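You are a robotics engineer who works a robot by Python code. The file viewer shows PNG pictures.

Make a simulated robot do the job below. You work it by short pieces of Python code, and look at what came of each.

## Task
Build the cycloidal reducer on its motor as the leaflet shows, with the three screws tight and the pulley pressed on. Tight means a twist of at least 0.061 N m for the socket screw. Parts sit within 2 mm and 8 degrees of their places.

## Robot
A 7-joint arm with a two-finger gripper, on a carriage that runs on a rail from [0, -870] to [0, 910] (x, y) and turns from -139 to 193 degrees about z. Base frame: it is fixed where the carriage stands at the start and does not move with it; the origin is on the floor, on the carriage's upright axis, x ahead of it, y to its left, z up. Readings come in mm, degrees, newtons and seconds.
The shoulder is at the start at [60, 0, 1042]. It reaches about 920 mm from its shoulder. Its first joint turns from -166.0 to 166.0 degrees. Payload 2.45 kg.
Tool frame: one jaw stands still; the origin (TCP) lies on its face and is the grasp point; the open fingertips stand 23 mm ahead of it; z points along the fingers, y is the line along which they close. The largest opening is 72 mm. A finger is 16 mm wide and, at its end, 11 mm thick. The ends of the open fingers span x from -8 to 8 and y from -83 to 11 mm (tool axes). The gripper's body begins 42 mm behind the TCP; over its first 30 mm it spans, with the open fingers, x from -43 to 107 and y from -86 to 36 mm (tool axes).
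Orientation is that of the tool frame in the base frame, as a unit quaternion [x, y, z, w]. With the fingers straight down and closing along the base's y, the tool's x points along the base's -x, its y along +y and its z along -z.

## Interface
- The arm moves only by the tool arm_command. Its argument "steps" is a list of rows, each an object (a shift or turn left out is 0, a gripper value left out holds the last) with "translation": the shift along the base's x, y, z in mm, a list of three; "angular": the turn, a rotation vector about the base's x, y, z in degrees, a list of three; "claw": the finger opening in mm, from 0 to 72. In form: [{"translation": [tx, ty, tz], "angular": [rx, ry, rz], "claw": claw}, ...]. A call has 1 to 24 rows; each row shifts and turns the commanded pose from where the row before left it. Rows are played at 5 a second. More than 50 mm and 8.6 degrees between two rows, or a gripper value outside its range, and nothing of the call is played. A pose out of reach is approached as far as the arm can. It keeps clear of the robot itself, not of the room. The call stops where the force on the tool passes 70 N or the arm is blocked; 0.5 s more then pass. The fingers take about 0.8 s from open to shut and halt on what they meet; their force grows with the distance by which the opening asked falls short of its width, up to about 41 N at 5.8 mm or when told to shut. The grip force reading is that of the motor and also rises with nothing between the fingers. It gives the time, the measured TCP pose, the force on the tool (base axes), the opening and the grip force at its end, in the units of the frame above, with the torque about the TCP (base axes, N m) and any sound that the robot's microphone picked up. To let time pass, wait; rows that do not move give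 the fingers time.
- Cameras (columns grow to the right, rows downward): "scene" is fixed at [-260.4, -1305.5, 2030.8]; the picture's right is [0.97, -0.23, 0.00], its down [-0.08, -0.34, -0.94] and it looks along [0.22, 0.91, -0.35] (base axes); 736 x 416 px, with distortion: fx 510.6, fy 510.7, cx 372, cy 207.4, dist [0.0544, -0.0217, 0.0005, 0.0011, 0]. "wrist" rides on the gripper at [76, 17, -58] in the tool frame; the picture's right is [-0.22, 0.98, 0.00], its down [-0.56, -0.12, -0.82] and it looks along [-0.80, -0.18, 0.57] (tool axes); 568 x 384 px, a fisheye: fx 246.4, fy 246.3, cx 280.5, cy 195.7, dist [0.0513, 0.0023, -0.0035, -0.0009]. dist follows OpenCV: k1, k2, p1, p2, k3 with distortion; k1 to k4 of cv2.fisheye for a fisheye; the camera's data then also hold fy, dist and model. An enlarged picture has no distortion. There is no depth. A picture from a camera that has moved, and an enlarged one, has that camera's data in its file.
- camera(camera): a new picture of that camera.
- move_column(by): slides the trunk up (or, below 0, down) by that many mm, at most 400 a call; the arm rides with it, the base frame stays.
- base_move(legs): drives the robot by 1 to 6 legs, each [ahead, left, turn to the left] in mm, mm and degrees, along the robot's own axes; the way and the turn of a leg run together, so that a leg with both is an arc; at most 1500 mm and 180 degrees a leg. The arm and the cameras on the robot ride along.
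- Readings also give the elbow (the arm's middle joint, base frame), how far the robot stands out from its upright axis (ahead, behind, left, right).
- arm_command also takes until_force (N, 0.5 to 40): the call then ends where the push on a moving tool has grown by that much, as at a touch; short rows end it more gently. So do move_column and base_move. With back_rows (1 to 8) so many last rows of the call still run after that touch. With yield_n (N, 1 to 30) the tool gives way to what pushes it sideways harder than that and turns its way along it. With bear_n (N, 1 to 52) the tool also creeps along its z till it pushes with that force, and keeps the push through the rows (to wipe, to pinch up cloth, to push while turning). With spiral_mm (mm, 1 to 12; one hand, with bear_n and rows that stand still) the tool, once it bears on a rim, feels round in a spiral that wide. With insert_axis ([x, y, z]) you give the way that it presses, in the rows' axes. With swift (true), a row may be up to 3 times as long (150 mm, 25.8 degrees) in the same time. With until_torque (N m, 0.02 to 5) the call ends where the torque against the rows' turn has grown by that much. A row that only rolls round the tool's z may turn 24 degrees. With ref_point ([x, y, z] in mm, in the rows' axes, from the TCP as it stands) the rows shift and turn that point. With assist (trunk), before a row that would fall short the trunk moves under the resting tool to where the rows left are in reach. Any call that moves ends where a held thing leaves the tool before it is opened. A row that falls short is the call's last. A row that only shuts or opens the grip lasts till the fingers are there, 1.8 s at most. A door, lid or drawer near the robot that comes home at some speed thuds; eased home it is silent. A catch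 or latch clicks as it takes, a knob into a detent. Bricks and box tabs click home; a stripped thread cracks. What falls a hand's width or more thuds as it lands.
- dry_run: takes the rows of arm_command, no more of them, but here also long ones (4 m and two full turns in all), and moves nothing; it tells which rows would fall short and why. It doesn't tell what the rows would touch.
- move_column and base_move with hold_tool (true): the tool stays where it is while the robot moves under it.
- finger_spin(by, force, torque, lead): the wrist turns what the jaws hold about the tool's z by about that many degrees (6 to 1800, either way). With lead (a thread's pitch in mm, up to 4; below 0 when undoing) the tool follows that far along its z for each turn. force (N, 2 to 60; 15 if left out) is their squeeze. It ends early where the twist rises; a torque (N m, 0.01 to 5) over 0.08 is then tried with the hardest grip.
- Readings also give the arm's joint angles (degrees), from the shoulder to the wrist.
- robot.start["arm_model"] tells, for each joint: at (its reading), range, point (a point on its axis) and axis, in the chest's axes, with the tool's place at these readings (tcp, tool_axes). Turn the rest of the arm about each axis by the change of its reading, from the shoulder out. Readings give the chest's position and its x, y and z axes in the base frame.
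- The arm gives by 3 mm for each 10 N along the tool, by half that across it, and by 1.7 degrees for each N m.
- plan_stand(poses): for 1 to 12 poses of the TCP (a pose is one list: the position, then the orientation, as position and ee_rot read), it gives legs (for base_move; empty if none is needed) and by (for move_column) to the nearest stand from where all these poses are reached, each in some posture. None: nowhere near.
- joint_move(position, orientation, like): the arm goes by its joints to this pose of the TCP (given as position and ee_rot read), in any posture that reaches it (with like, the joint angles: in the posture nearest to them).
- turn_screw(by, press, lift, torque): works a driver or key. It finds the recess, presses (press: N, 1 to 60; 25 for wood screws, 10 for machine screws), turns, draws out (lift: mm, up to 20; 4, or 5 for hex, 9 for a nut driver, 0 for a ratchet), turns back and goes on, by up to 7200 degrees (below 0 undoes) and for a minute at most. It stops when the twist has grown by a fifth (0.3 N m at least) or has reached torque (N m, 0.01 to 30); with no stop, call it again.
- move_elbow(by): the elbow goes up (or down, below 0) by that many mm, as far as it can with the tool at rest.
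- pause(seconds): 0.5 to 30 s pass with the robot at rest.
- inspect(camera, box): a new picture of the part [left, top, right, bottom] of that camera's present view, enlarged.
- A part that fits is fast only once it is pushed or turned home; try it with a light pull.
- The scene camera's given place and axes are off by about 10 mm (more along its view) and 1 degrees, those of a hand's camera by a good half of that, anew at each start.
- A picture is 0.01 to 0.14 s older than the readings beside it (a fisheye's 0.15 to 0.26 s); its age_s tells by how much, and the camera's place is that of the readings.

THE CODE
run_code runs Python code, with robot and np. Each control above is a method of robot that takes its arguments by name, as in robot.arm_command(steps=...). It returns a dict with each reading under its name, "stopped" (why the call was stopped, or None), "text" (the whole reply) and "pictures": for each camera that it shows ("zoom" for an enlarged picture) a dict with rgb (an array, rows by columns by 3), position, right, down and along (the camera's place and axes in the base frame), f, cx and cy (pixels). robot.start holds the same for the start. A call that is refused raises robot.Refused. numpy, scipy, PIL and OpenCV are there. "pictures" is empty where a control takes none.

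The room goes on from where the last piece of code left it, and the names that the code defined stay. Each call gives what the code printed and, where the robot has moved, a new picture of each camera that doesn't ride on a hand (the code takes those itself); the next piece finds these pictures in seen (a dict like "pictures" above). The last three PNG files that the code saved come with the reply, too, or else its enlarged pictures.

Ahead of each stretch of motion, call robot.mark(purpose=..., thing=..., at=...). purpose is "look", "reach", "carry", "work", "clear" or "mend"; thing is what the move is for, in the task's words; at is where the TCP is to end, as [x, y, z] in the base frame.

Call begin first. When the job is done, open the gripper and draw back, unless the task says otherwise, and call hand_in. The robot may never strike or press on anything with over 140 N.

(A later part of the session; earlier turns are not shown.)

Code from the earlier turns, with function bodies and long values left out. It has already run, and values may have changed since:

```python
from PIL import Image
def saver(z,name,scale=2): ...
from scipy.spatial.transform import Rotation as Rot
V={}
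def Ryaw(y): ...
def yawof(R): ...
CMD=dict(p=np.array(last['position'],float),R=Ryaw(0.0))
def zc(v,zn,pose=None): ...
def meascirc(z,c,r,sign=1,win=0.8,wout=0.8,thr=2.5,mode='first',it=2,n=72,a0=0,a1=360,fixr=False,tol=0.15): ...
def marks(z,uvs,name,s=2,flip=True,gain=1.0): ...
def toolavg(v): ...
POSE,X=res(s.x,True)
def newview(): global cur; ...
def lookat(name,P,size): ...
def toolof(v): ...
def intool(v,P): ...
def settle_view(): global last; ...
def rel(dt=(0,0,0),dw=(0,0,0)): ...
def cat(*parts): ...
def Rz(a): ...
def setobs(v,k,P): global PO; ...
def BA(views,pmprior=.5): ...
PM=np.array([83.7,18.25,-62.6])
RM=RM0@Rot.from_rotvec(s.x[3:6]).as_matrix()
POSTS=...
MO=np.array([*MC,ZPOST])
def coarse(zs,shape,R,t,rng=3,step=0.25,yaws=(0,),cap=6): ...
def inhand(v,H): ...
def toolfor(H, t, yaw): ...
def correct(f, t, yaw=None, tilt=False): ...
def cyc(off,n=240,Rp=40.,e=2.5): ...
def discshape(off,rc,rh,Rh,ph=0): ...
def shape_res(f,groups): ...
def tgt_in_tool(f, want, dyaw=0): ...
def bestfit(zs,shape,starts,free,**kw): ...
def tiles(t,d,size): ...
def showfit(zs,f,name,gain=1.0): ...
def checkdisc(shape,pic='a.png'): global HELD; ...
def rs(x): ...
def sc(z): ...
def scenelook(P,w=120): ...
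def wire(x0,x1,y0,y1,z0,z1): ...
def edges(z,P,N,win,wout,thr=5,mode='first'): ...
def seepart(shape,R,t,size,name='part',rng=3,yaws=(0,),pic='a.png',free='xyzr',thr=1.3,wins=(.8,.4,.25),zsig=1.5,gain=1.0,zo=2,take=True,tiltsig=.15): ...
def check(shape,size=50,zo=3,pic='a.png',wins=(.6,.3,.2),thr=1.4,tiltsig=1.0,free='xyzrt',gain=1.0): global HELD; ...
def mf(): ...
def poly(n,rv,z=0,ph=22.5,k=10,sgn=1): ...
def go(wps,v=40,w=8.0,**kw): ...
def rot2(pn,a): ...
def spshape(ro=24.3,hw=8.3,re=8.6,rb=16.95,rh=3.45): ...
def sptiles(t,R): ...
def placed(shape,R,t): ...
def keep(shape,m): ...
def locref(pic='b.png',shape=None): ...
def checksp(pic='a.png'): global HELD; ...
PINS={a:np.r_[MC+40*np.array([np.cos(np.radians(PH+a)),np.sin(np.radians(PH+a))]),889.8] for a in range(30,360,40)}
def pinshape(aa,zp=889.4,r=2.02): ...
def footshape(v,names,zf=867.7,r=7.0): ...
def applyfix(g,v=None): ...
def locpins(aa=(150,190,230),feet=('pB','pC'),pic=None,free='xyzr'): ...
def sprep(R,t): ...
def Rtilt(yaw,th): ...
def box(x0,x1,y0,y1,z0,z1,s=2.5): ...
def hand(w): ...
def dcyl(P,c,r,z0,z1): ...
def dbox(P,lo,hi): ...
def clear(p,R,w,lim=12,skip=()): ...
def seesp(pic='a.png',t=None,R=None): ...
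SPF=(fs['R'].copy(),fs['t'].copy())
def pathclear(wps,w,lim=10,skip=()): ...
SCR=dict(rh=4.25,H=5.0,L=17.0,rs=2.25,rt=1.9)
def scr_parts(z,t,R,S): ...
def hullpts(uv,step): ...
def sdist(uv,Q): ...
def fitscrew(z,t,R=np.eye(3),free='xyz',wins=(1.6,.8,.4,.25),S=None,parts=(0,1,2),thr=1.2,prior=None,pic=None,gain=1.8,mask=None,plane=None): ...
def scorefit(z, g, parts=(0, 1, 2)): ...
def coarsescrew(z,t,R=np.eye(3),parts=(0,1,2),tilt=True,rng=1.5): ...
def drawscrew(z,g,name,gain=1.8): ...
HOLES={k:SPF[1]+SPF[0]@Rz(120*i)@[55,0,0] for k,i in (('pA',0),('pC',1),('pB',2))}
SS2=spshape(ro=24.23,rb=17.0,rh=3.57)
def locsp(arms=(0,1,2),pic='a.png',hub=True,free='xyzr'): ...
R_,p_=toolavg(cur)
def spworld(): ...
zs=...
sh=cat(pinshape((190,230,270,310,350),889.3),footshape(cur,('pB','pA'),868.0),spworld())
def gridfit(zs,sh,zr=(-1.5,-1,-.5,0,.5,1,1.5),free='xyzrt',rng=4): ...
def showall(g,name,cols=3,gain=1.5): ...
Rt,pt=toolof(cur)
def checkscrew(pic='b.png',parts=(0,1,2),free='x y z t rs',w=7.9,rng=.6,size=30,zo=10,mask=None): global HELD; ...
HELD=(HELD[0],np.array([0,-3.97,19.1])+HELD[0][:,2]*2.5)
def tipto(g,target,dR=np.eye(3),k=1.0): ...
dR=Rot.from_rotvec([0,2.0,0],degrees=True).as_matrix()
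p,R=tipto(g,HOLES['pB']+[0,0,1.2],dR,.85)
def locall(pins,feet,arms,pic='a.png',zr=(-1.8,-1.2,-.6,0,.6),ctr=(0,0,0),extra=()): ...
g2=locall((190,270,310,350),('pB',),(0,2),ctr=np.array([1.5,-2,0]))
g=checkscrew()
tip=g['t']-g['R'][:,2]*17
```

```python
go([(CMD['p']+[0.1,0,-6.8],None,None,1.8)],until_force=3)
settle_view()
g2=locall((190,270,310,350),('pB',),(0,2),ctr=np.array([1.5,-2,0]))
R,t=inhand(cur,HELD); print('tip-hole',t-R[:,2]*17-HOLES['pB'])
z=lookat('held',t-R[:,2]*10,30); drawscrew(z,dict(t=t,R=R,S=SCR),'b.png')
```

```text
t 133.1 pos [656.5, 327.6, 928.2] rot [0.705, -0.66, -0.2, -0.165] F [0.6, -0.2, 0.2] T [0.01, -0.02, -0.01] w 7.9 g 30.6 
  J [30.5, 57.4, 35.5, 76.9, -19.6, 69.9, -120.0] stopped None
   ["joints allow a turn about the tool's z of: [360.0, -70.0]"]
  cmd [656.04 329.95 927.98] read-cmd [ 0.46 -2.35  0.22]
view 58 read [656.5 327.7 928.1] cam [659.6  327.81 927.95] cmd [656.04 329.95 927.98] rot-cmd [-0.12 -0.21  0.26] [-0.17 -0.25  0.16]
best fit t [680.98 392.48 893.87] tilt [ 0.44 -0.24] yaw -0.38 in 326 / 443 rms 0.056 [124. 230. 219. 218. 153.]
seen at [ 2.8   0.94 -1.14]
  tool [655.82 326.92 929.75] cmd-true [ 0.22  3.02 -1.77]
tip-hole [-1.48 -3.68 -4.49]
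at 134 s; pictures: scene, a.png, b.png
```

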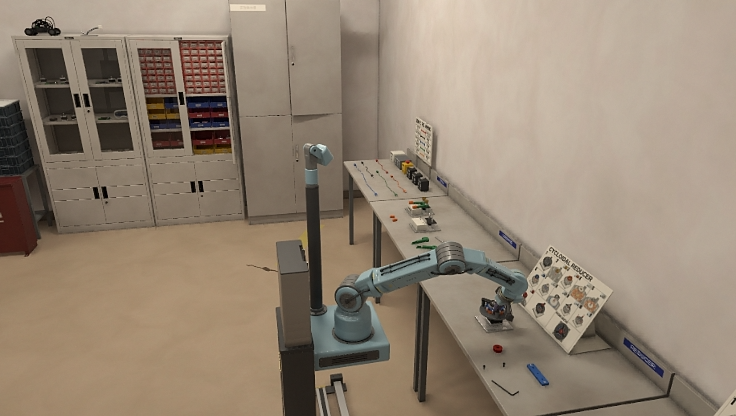

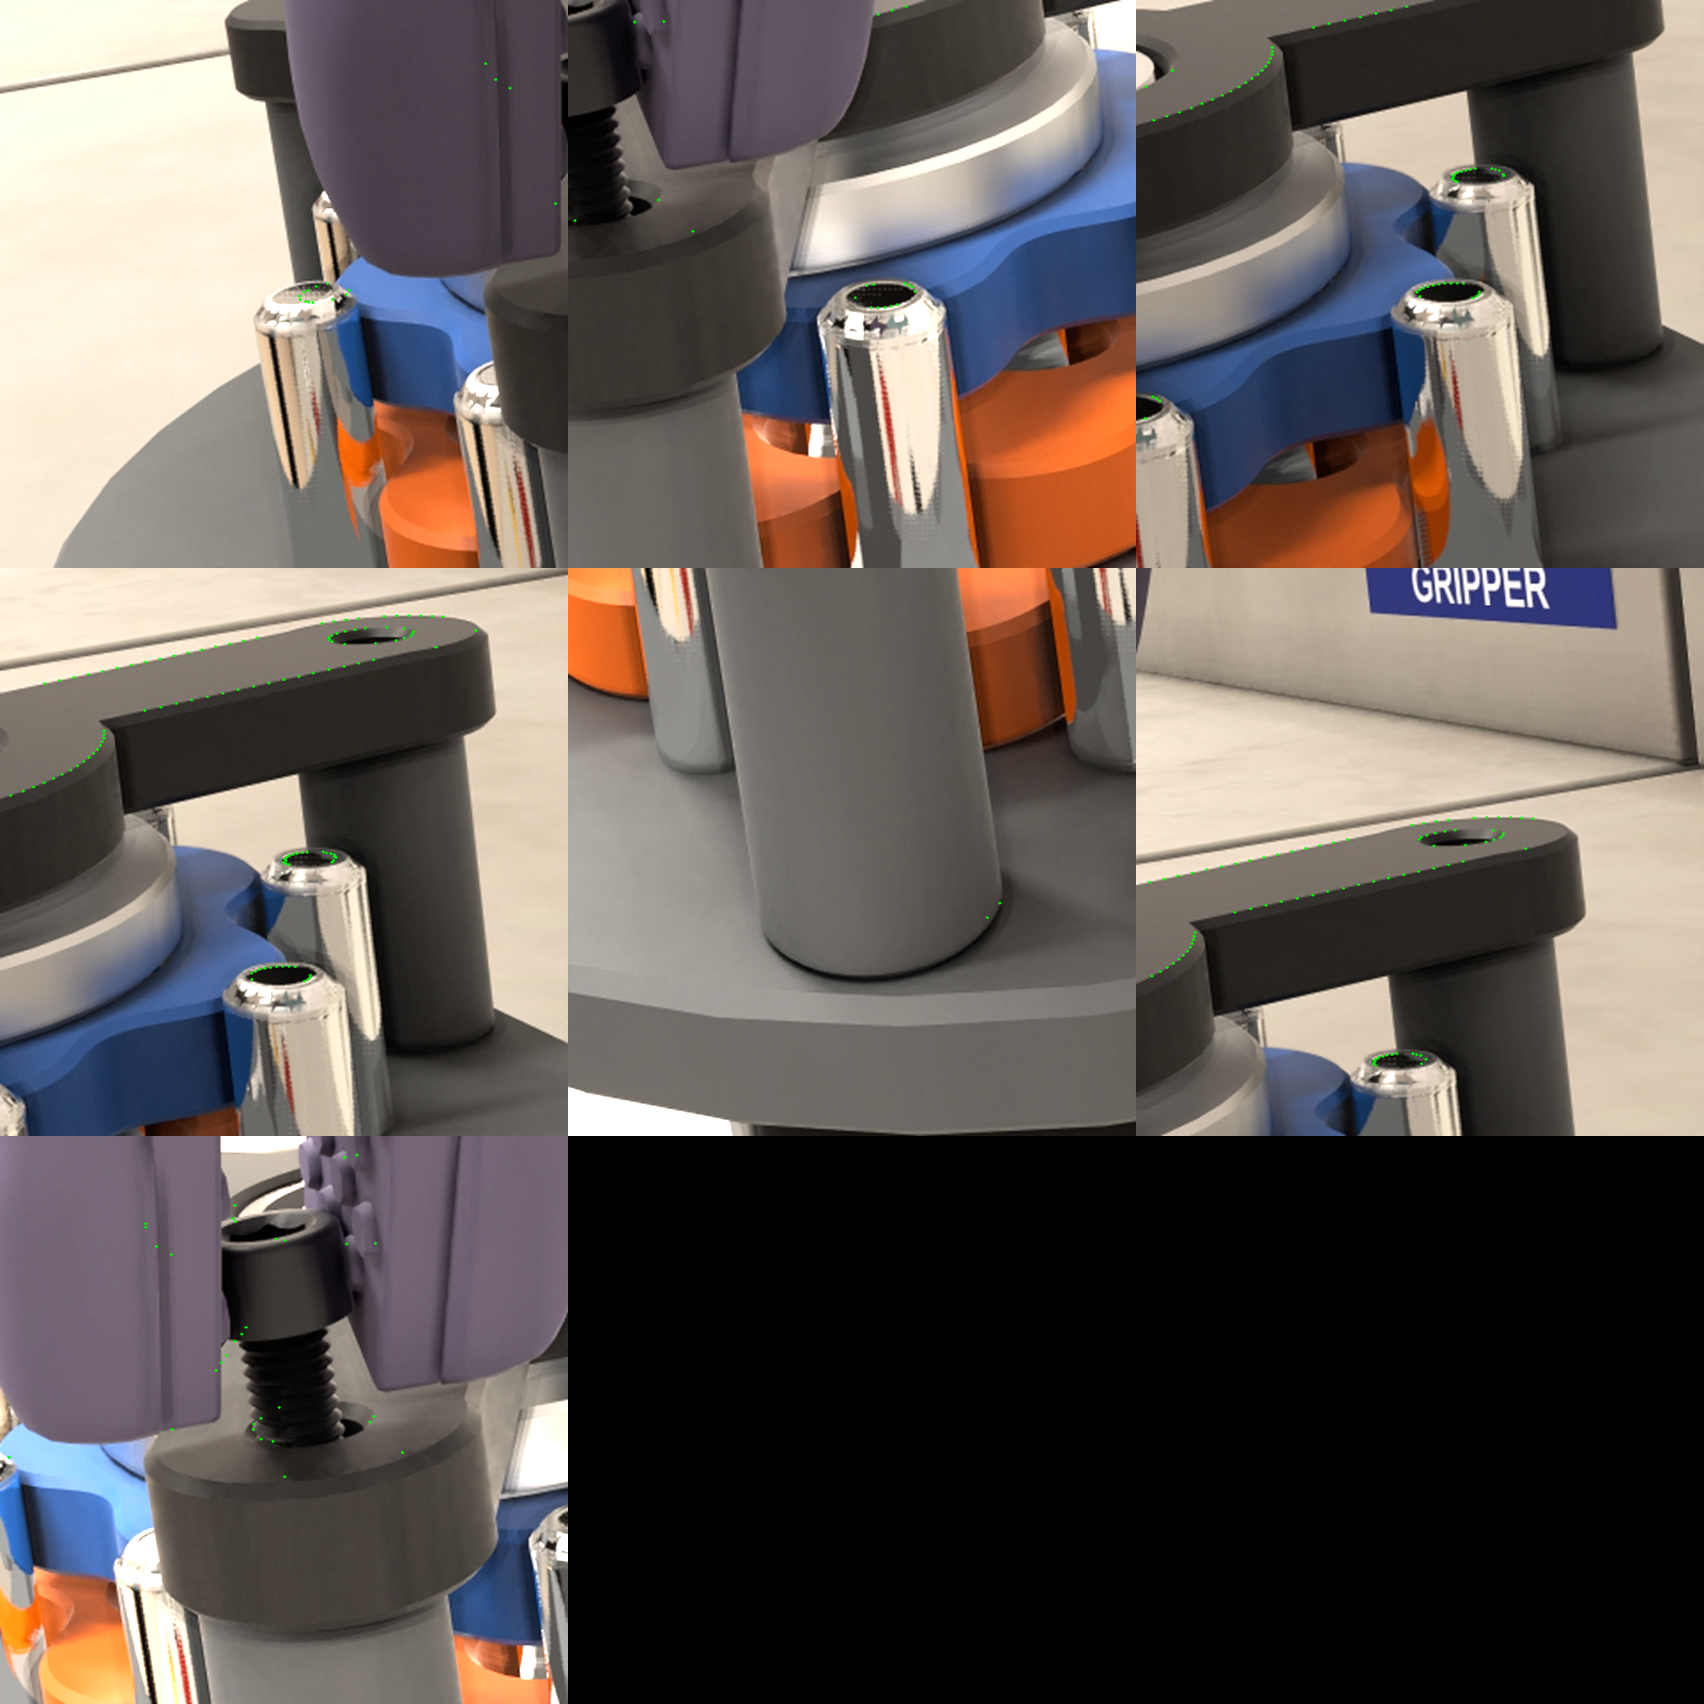

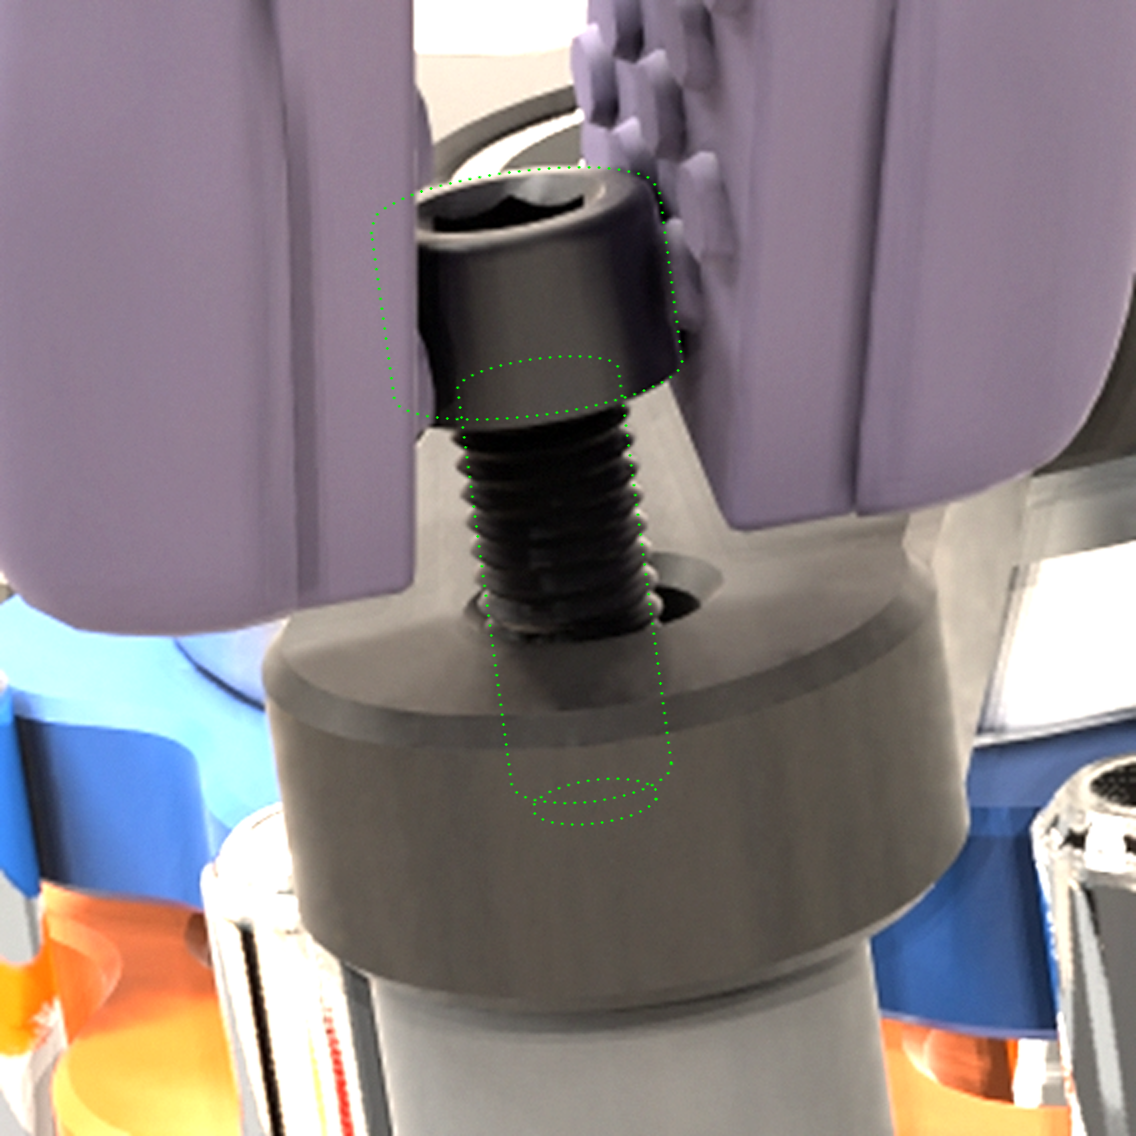

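```python
R_,p_=toolavg(cur); POSE[cur]=(R_@RM,p_+R_@PM)
zs=[zc(cur,k) for k in ('pin190','pin270','pin310','pin350','fpB','e0','e2')]
sh=cat(pinshape((190,270,310,350),889.3),footshape(cur,('pB',),868.0),spworld())
st=[(np.eye(3),MO+[x,y,zz]) for x in (2,2.6) for y,zz in ((-2.5,-.6),(-2,-.8),(-1.5,-1),(-1,-.6),(-2,-.3),(-1,-1.1),(-1.5,-.5))]
g2=bestfit(zs,sh,st,'xyzr',wins=(.9,.6,.4,.25),thr=1.5); print(g2['t']-MO); showall(g2,'a.png')
applyfix(g2); Rt,pt=toolof(cur); print('  tool',pt,'cmd-true',CMD['p']-pt)
R,t=inhand(cur,HELD); print('tip-hole',t-R[:,2]*17-HOLES['pB'])
```

```text
best fit t [679.73 389.21 894.54] tilt [0. 0.] yaw -0.41 in 233 / 335 rms 0.057 [165. 166. 130. 159. 152. 120. 162. 151. 122. 124. 163. 163. 115. 161.]
[ 1.55 -2.32 -0.47]
  tool [656.94 329.92 928.49] cmd-true [-0.9   0.02 -0.51]
tip-hole [-0.24 -0.44 -5.67]
at 134 s; pictures: a.png
```

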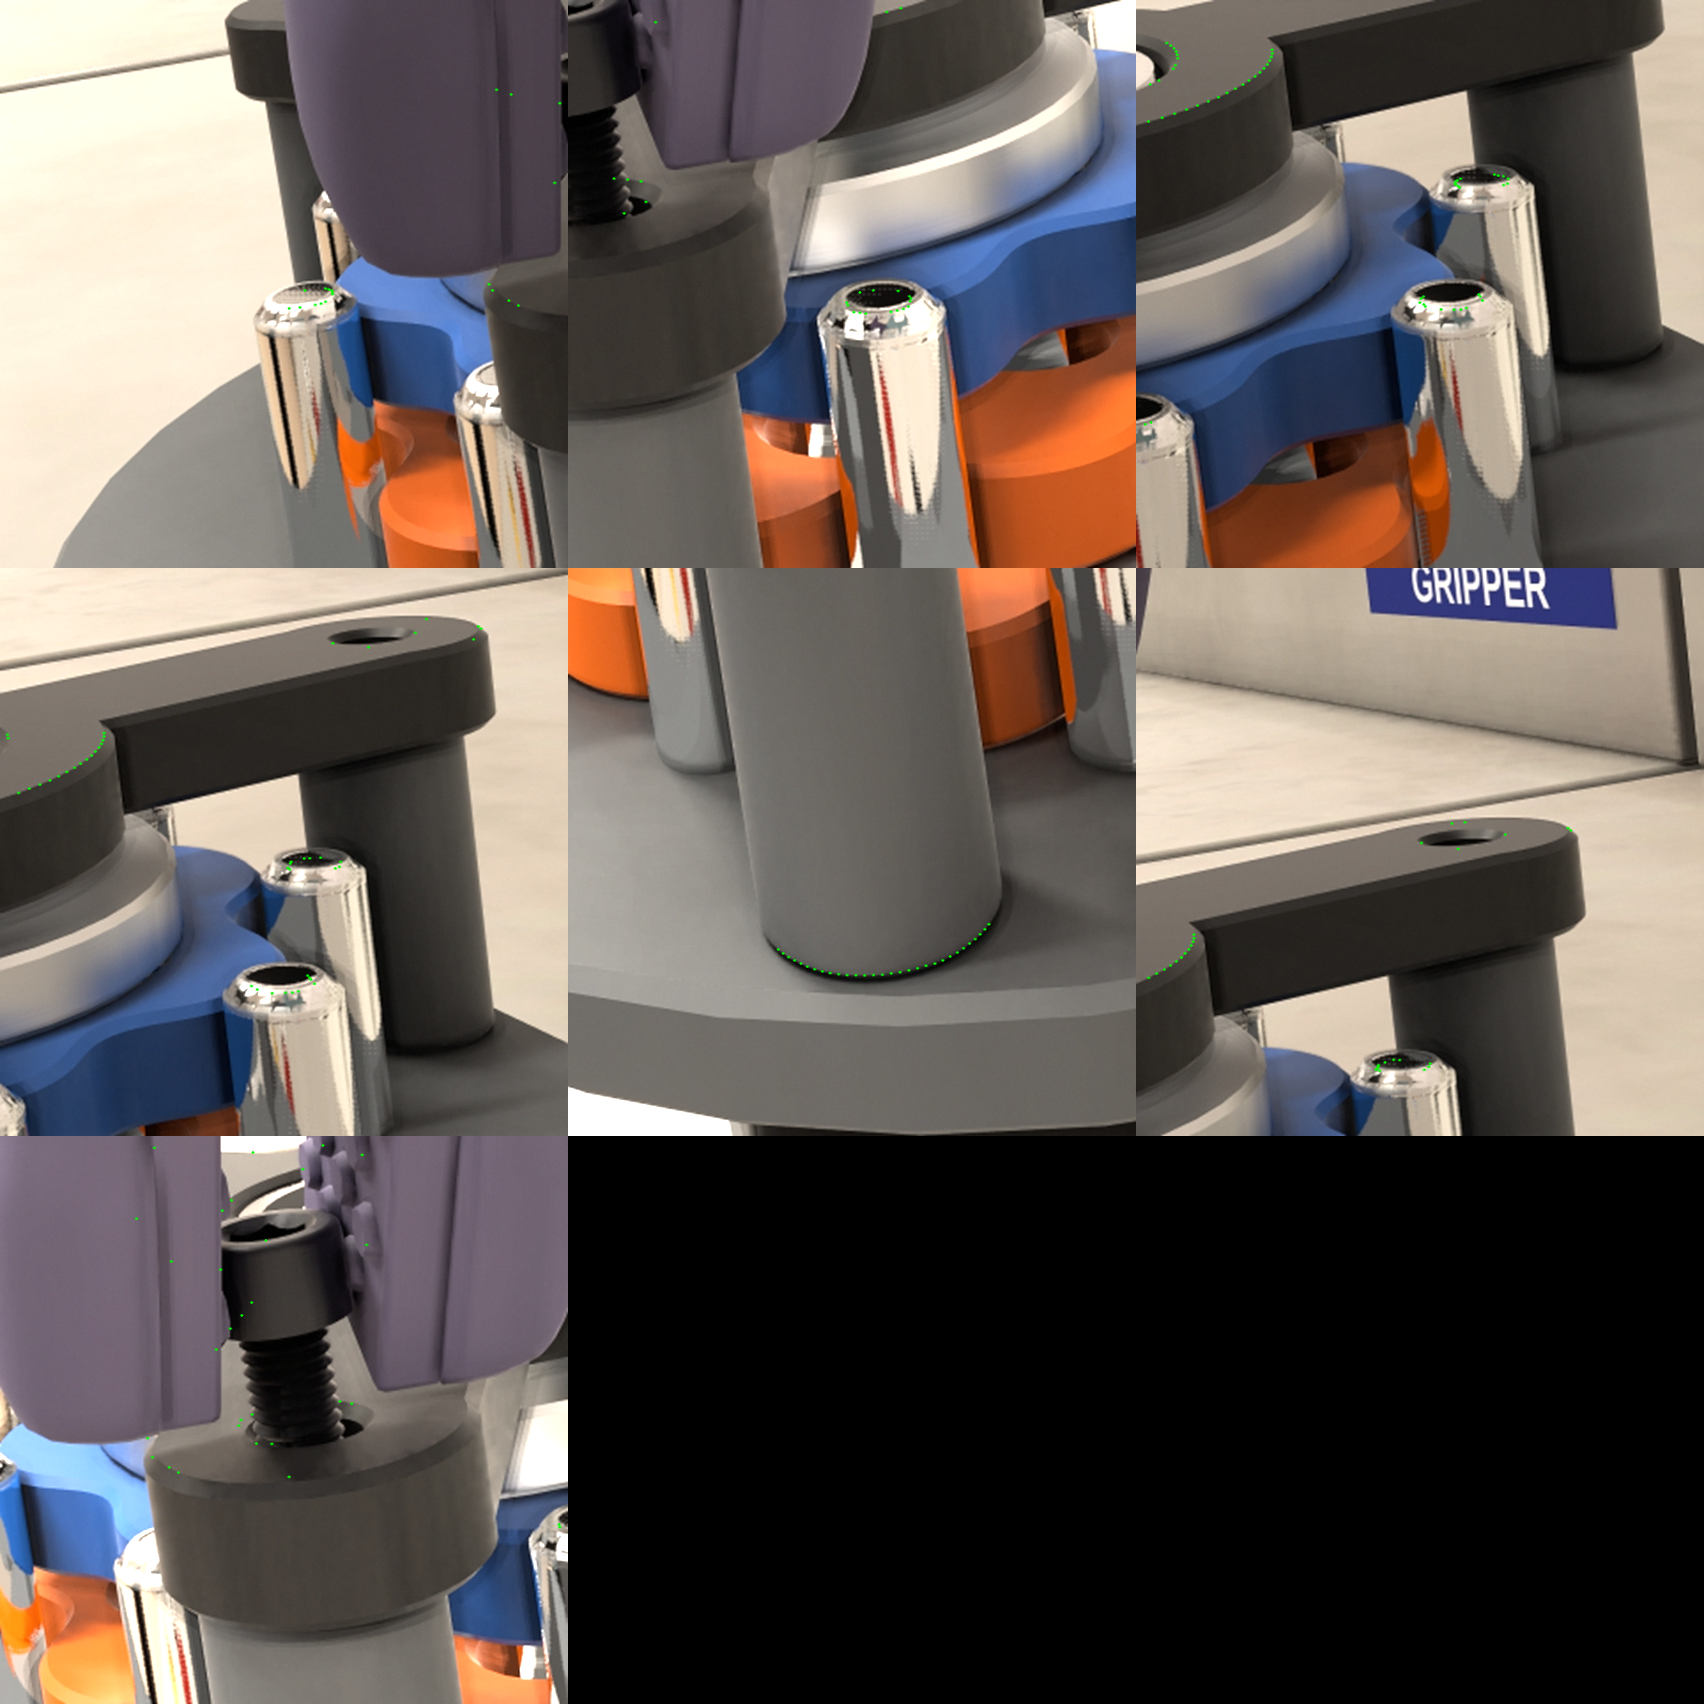

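```python
R_,p_=toolavg(cur); POSE[cur]=(R_@RM,p_+R_@PM)
zh=[zc(cur,k) for k in ('pin190','pin270','pin310','pin350','fpB')]
shh=cat(pinshape((190,270,310,350),889.45),footshape(cur,('pB','pA'),868.0))
R0_=Rot.from_rotvec([.09,-.05,-.21],degrees=True).as_matrix()
st=[coarse(zh,shh,R0_,MO+[2,-1.5,dz],3,.25) for dz in np.arange(-1.6,.5,.2)]
print(np.round([s[1]-MO for s in st],2).tolist())
g2=bestfit(zh,shh,st,'xyzr',wins=(.7,.5,.3),thr=1.5); print(g2['t']-MO); showall(g2,'a.png')
applyfix(g2); Rt,pt=toolof(cur); print('  tool',pt,'cmd-true',CMD['p']-pt)
R,t=inhand(cur,HELD); print('tip-post',t-R[:,2]*17-POSTS['pB'])
zq=[zc(cur,k) for k in ('e0','e2','pin310')]
st=[coarse(zq,SS2,SPF[0],SPF[1]+[0,0,dz],2,.25,(-.6,0,.6)) for dz in (-.3,-.15,0,.15,.3)]
g3=bestfit(zq,SS2,st,'xyzr',wins=(.7,.5,.3),thr=1.3,zsig=.2); sprep(g3['R'],g3['t']); showall(g3,'b.png')
```

```text
[[2.75, 1.5, -1.6], [2.5, 1.0, -1.4], [2.25, 0.25, -1.2], [2.0, -0.25, -1.0], [2.25, -0.5, -0.8], [2.0, -1.0, -0.6], [1.75, -1.75, -0.4], [1.5, -2.25, -0.2], [1.5, -2.75, 0.0], [1.25, -3.25, 0.2], [1.25, -3.5, 0.4]]
best fit t [679.35 388.86 894.95] tilt [ 0.09 -0.05] yaw 0.01 in 138 / 217 rms 0.053 [ 88.  90.  93.  91.  91.  93. 101. 100.  98. 100.  88.]
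[ 1.17 -2.68 -0.06]
  tool [656.9  330.48 928.2 ] cmd-true [-0.86 -0.54 -0.22]
tip-post [-0.05  0.03  2.06]
best fit t [678.49 390.47 903.02] tilt [0. 0.] yaw 10.50 in 188 / 234 rms 0.050 [143. 142. 143. 143. 142.]
spider [678.49 390.47 903.02] [ 0.3  -1.07] [ 0.   0.  10.5]
  pA [ 0.23 -0.81  8.01]
  pC [ 0.12 -1.26  8.01]
  pB [ 0.57 -1.13  8.01]
at 134 s; pictures: a.png, b.png
```

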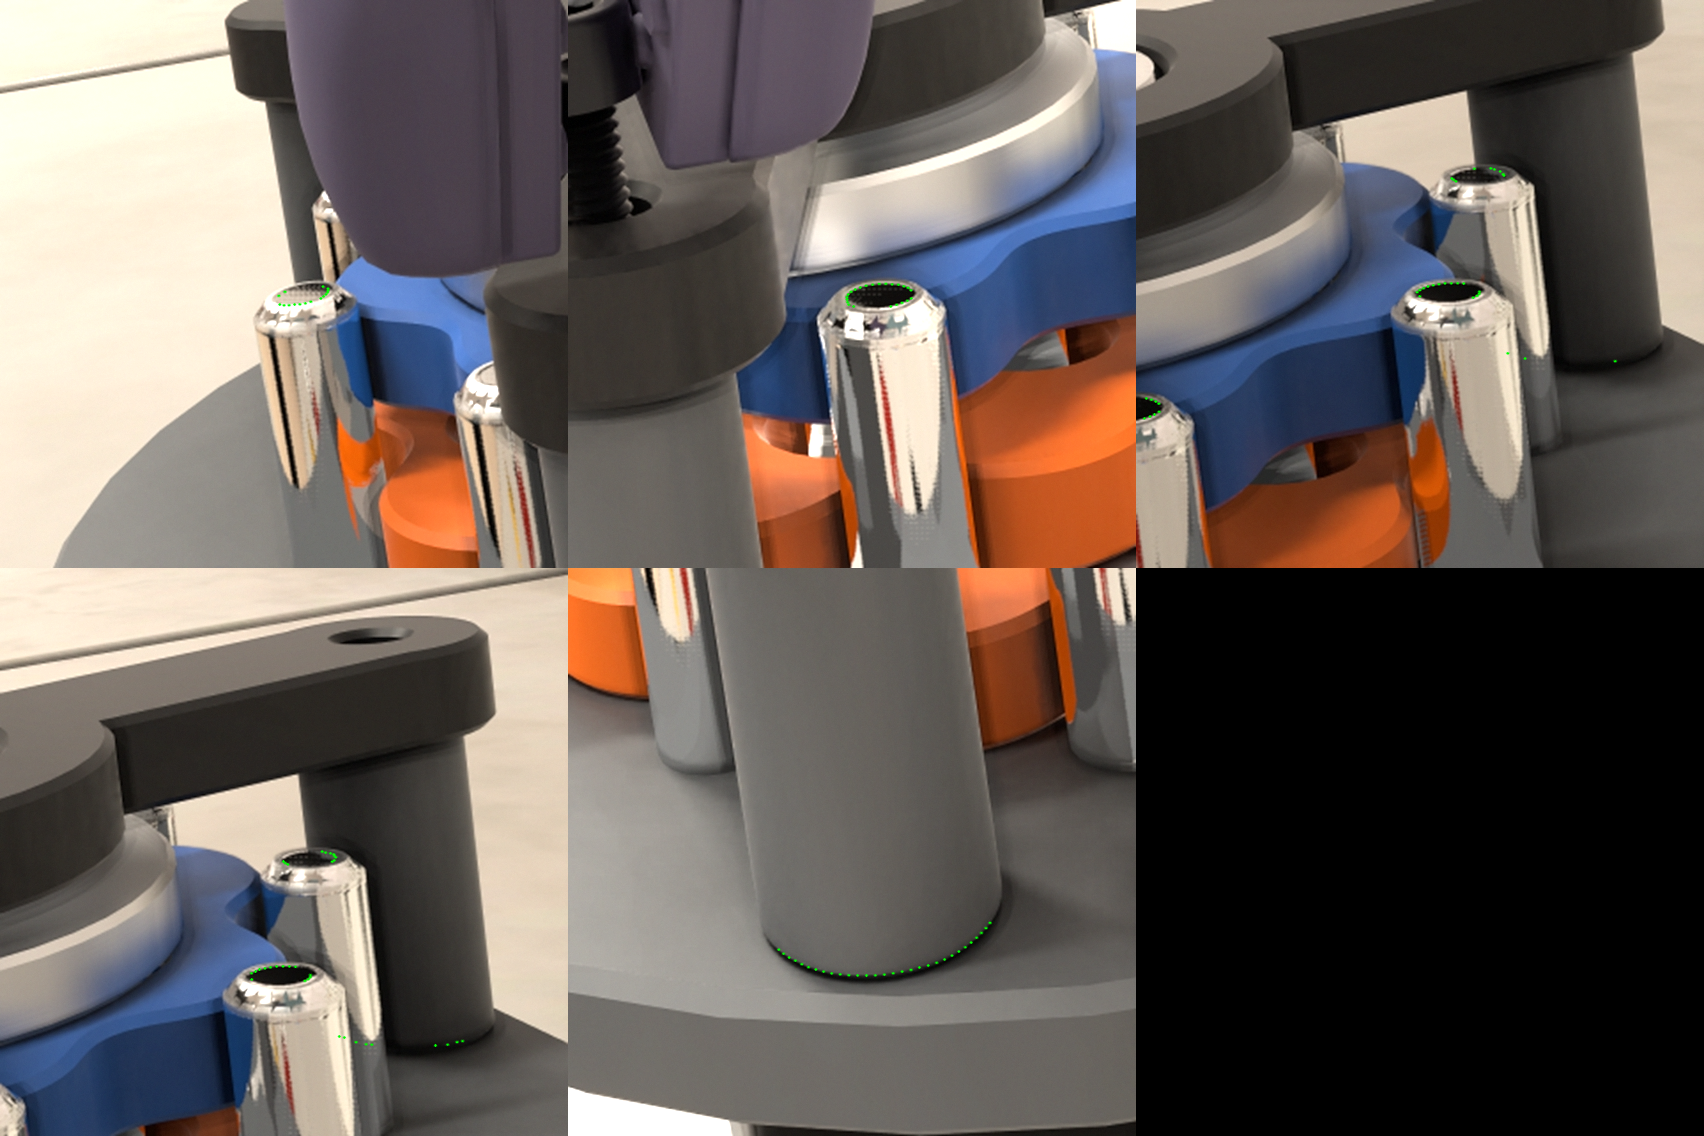

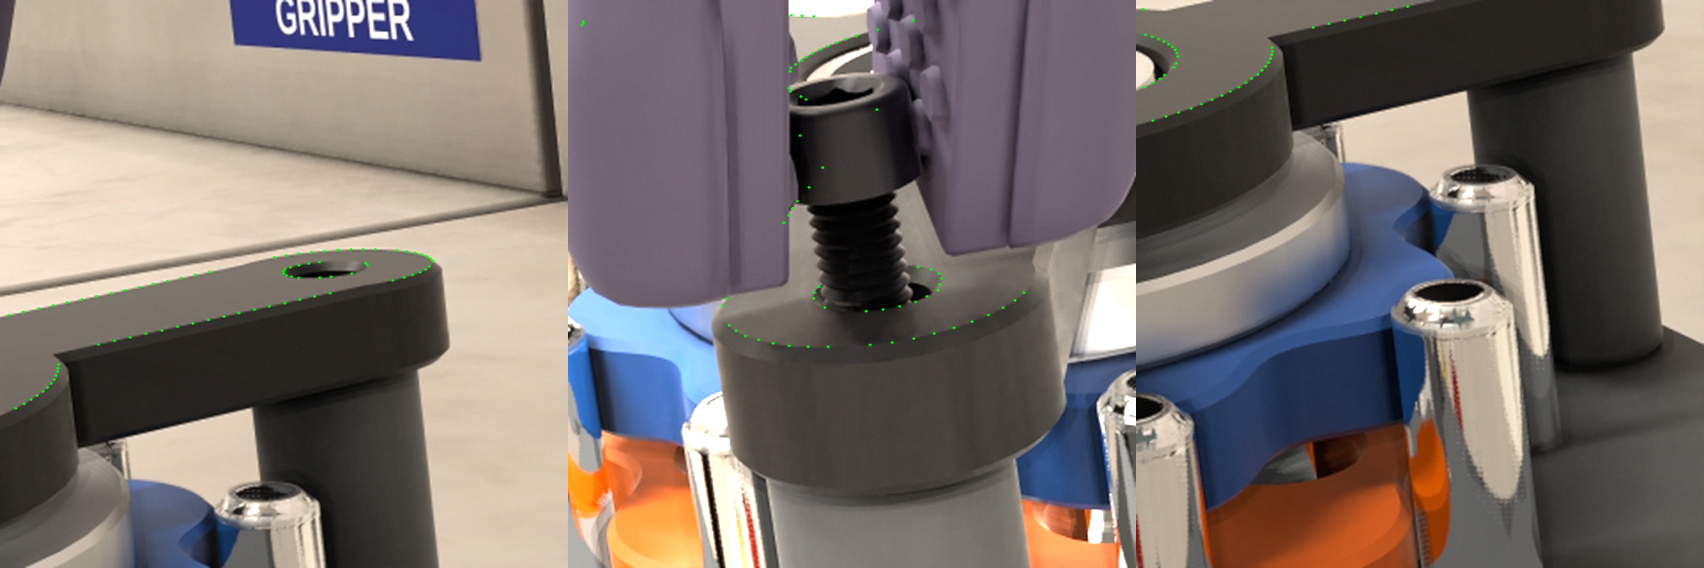

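```python
RV=Ryaw(94)
off=np.array([-1.0,-0.4,-0.6])
hB=np.r_[POSTS['pB'][:2],909.2]
pv=hB-RV@np.array([0,-7.0,20.2])+off
robot.mark(purpose='reach',thing='head of the socket screw, to turn it',at=[float(x) for x in pv])
p0=CMD['p'].copy(); R0c=CMD['R'].copy()
p1=rel((0,1.0,0)); p2=rel((0,3.0,0))
# swing about the head's centre
from scipy.spatial.transform import Slerp
sl=Slerp([0,1],Rot.from_matrix([R0c,RV])); c0=p2+R0c@[0,-7,19.1]; c1=pv+RV@[0,-7,20.2]
wps=[(p0,None,15),(p1,None,15),(p2,None,15)]
for s in (.25,.5,.75,1):
    Rs=sl(s).as_matrix(); cs=c0+(c1-c0)*s**2; wps.append((cs-Rs@[0,-7,19.1+1.1*s],Rs,15))
for w in wps: 
    Rr=R0c if w[1] is None else w[1]; print(np.round(w[0],1),clear(w[0]-off,Rr,15,4))
```

```text
[656.  329.9 928. ] [(1.6, 'f1', 'pB'), (2.7, 'f2', 'pB')]
[655.  329.9 928. ] [(1.6, 'f1', 'pB'), (1.9, 'f2', 'pB')]
[653.1 329.7 928.1] [(1.2, 'f2', 'pB'), (1.7, 'f1', 'pB')]
[652.8 331.9 929.2] [(2.1, 'f2', 'pB'), (2.4, 'f1', 'pB')]
[652.4 334.1 929.7] [(2.9, 'f2', 'pB'), (3.0, 'f1', 'pB')]
[652.  336.5 929.6] [(3.3, 'f1', 'pB'), (3.4, 'f2', 'pB')]
[651.6 338.9 928.8] [(3.3, 'f1', 'pB'), (3.3, 'f2', 'pB')]
at 134 s; pictures: none, as the robot has not moved
```

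```python
go(wps)
settle_view()
Image.fromarray(V[cur]['raw']['rgb'][::-1,::-1]).resize((1136,768),Image.LANCZOS).save('c.png')
def lochouse(pins,feet,pic='a.png',ctr=(0,-1,0),zr=np.arange(-1.5,1.1,.5),zp=889.35):
    zh=[lookat(f'pin{k}',PINS[k],22) for k in pins]+[lookat('f'+k,np.r_[POSTS[k][:2],870],26) for k in feet]
    shh=cat(pinshape(pins,zp),*([footshape(cur,feet,868.0)] if feet else []))
    st=[coarse(zh,shh,np.eye(3),MO+ctr+np.array([0,0,dz]),3.5,.25) for dz in zr]
    g=bestfit(zh,shh,st,'xyzrt',wins=(.7,.5,.3),thr=1.5,tiltsig=.08); print('seen at',g['t']-MO)
    if pic: showall(g,pic)
    applyfix(g); Rt,pt=toolof(cur); print('  tool',pt,'cmd-true',CMD['p']-pt,'yaw',yawof(Rt)); return g
g2=lochouse((190,230,270,310,350),('pB',),ctr=np.array([1,-2,0]))
z=lookat('scr',hB-[0,0,2],30); saver(z,'b.png')
```

```text
t 135.9 pos [653.7, 338.2, 927.5] rot [0.731, -0.682, -0.001, 0.0] F [0.7, 0.5, -0.2] T [-0.03, 0.0, 0.01] w 15.4 g 0.0 
  J [13.7, 48.3, 18.8, 83.8, -33.9, 59.5, -99.1] stopped None
   ["joints allow a turn about the tool's z of: [360.0, -90.0]"]
  cmd [651.57 338.87 928.8 ] read-cmd [ 2.13 -0.67 -1.3 ]
view 59 read [653.7 338.3 927.5] cam [656.41 338.62 929.23] cmd [651.57 338.87 928.8 ] rot-cmd [ 0.08  0.08 -0.03] [ 0.1   0.04 -0.02]
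best fit t [680.06 390.71 895.4 ] tilt [-0.31  0.04] yaw -0.08 in 171 / 223 rms 0.048 [ 61. 132. 126. 132. 131. 132.]
seen at [ 1.88 -0.83  0.39]
  tool [653.24 339.08 927.68] cmd-true [-1.66 -0.21  1.12] yaw 94.06174109688136
at 136 s; pictures: scene, c.png, a.png, b.png
```

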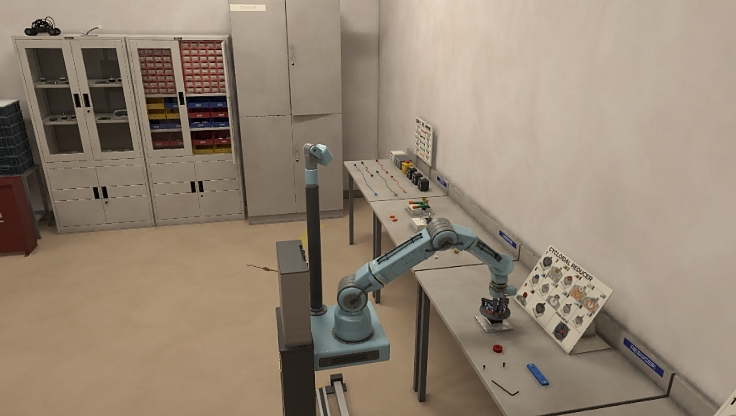

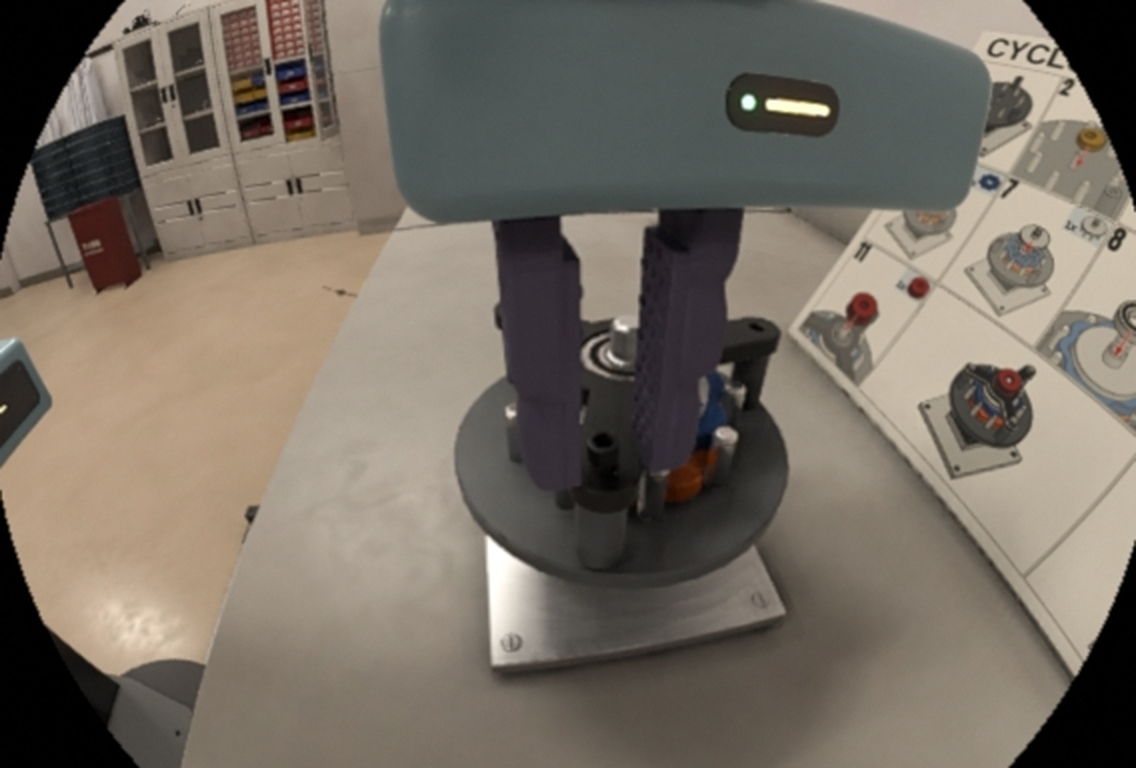

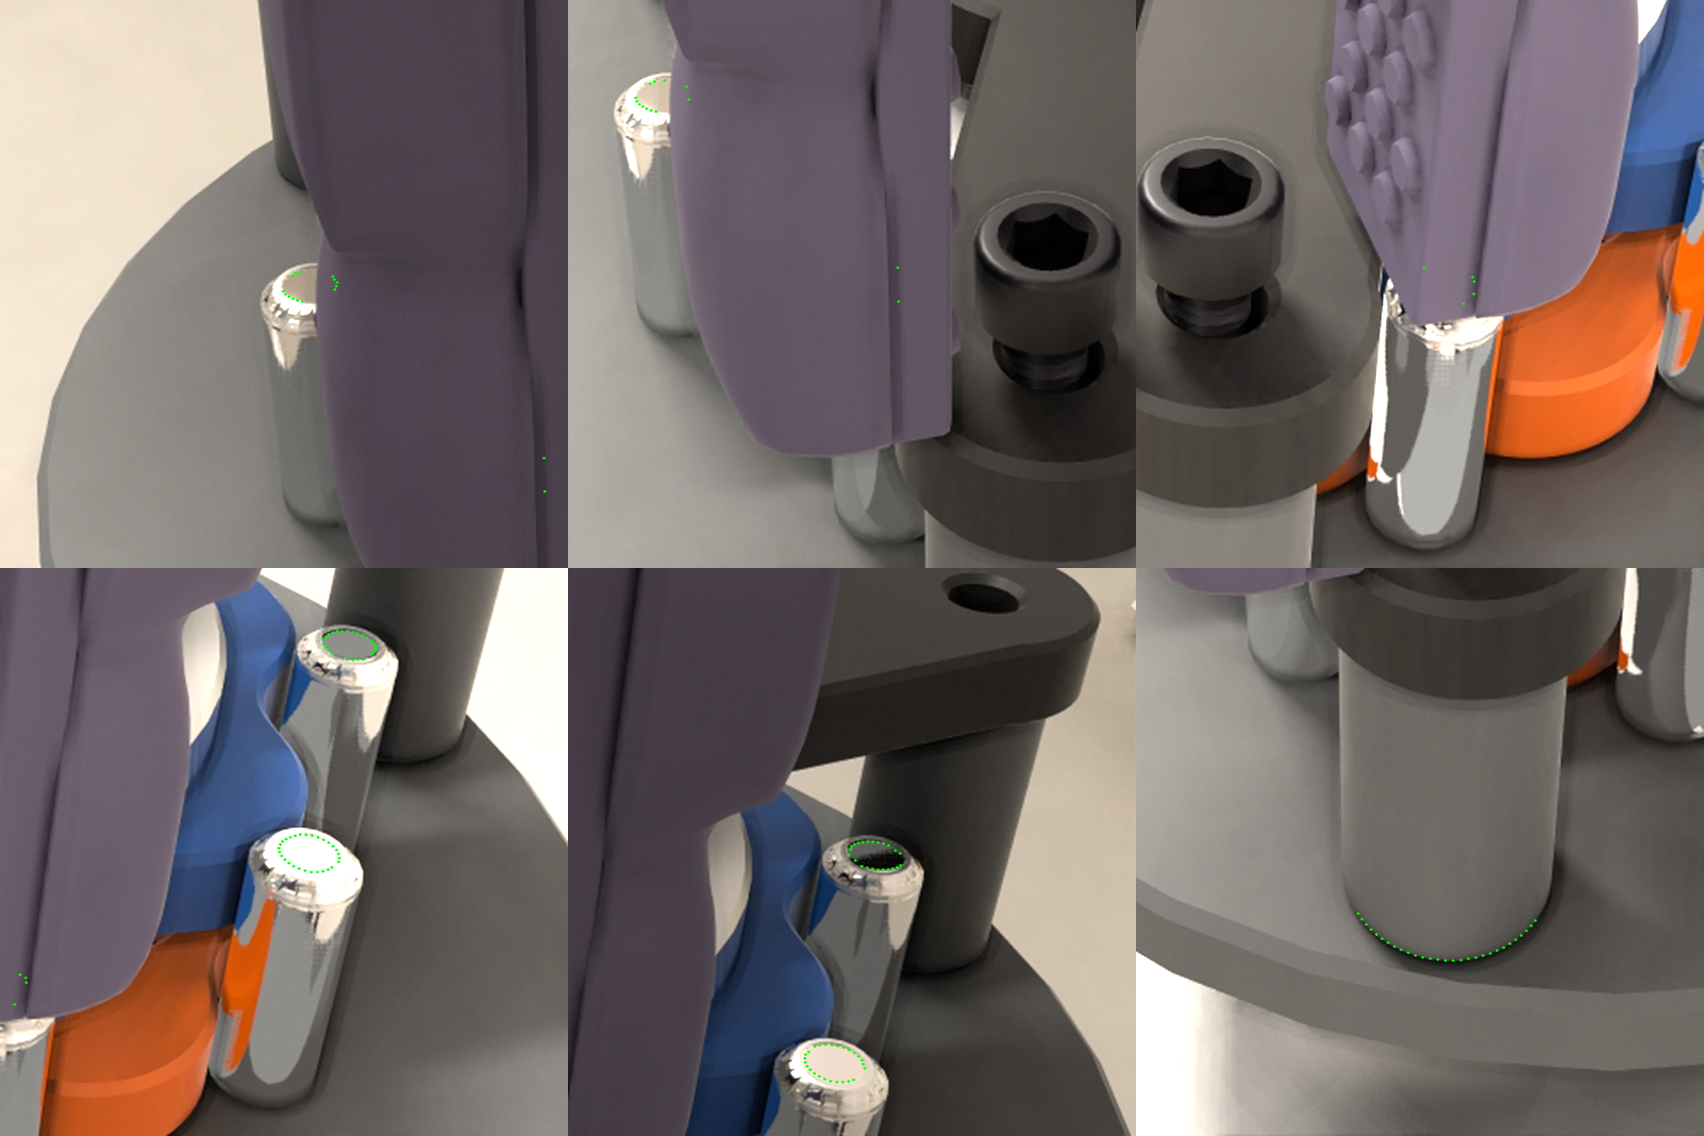

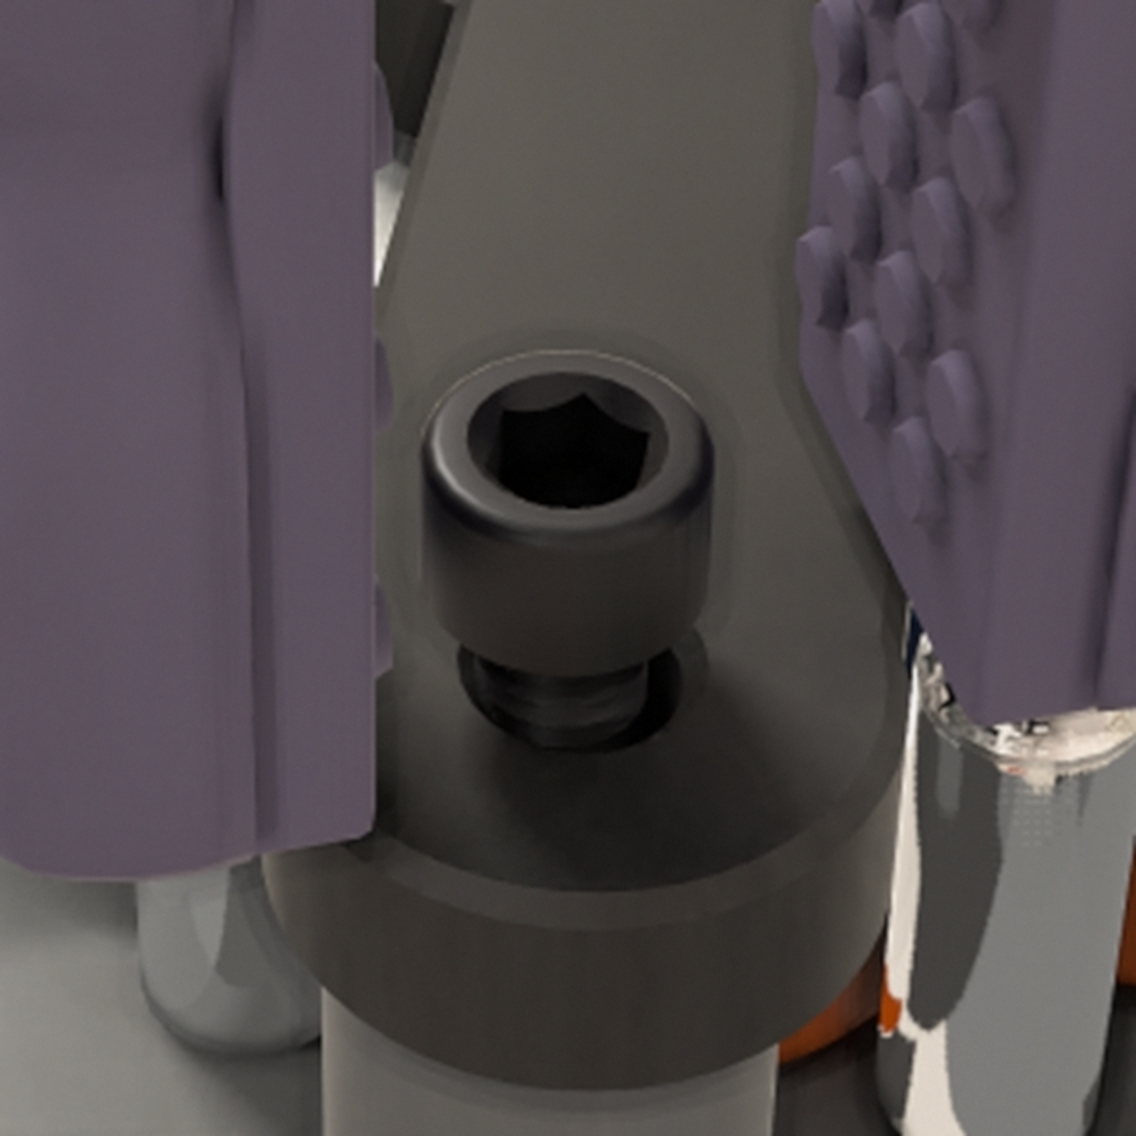

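```python
def seesp2(arms=(0,1,2),pic='b.png',hub=True):
    R,t=SPF; zq=[lookat(f'e{i}',t+R@Rz(120*i)@[53,0,-1],30) for i in arms]+([lookat('hub',t,56)] if hub else [])
    st=[coarse(zq,SS2,R,t+[0,0,dz],2,.25,(-.6,0,.6)) for dz in (-.2,0,.2)]
    g3=bestfit(zq,SS2,st,'xyzr',wins=(.7,.5,.3),thr=1.3,zsig=.15); sprep(g3['R'],g3['t'])
    if pic: showall(g3,pic,2)
    return g3
g3=seesp2((0,2))
def seehead(c,pic='a.png',size=20,zr=(-1.5,-.75,0,.75,1.5)):
    z=lookat('scr',np.array(c)-[0,0,2],size)
    # the socket's chamfer circle on the top face; its ray is met with the screw's axis
    best=None
    for dz in zr:
        m=meascirc(z,np.array(c)+[0,0,dz],2.78,-1,.6,.6,1.2,mode='max',n=48)
        if m and abs(m['r']-2.78)<.2 and (best is None or m['frac']>best['frac']): best=m
    ray=best['c']-z['position']; h=ray[:2]/np.linalg.norm(ray[:2])
    s=np.dot(np.array(c)[:2]-z['position'][:2],h)/np.dot(ray[:2],h); P=z['position']+ray*s
    print('head top',P,'off axis',(P-c)[:2],'r %.2f'%(best['r']*s),'frac %.2f'%best['frac'],'in tool',intool(cur,P))
    if pic: marks(z,[best['uv']],pic,gain=1.8)
    return P
hp=seehead(np.r_[POSTS['pB'][:2],911.5])
```

```text
best fit t [678.29 391.29 903.24] tilt [0. 0.] yaw 10.81 in 144 / 200 rms 0.055 [ 84. 101. 102.]
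spider [678.29 391.29 903.24] [ 0.11 -0.25] [ 0.    0.   10.81]
  pA [-0.02  0.31  8.22]
  pC [-0.3  -0.64  8.22]
  pB [ 0.66 -0.41  8.22]
head top [659.63 339.74 911.44] off axis [ 0.07 -0.02] r 2.77 frac 0.94 in tool [-0.1  -6.42 16.23]
at 136 s; pictures: b.png, a.png
```

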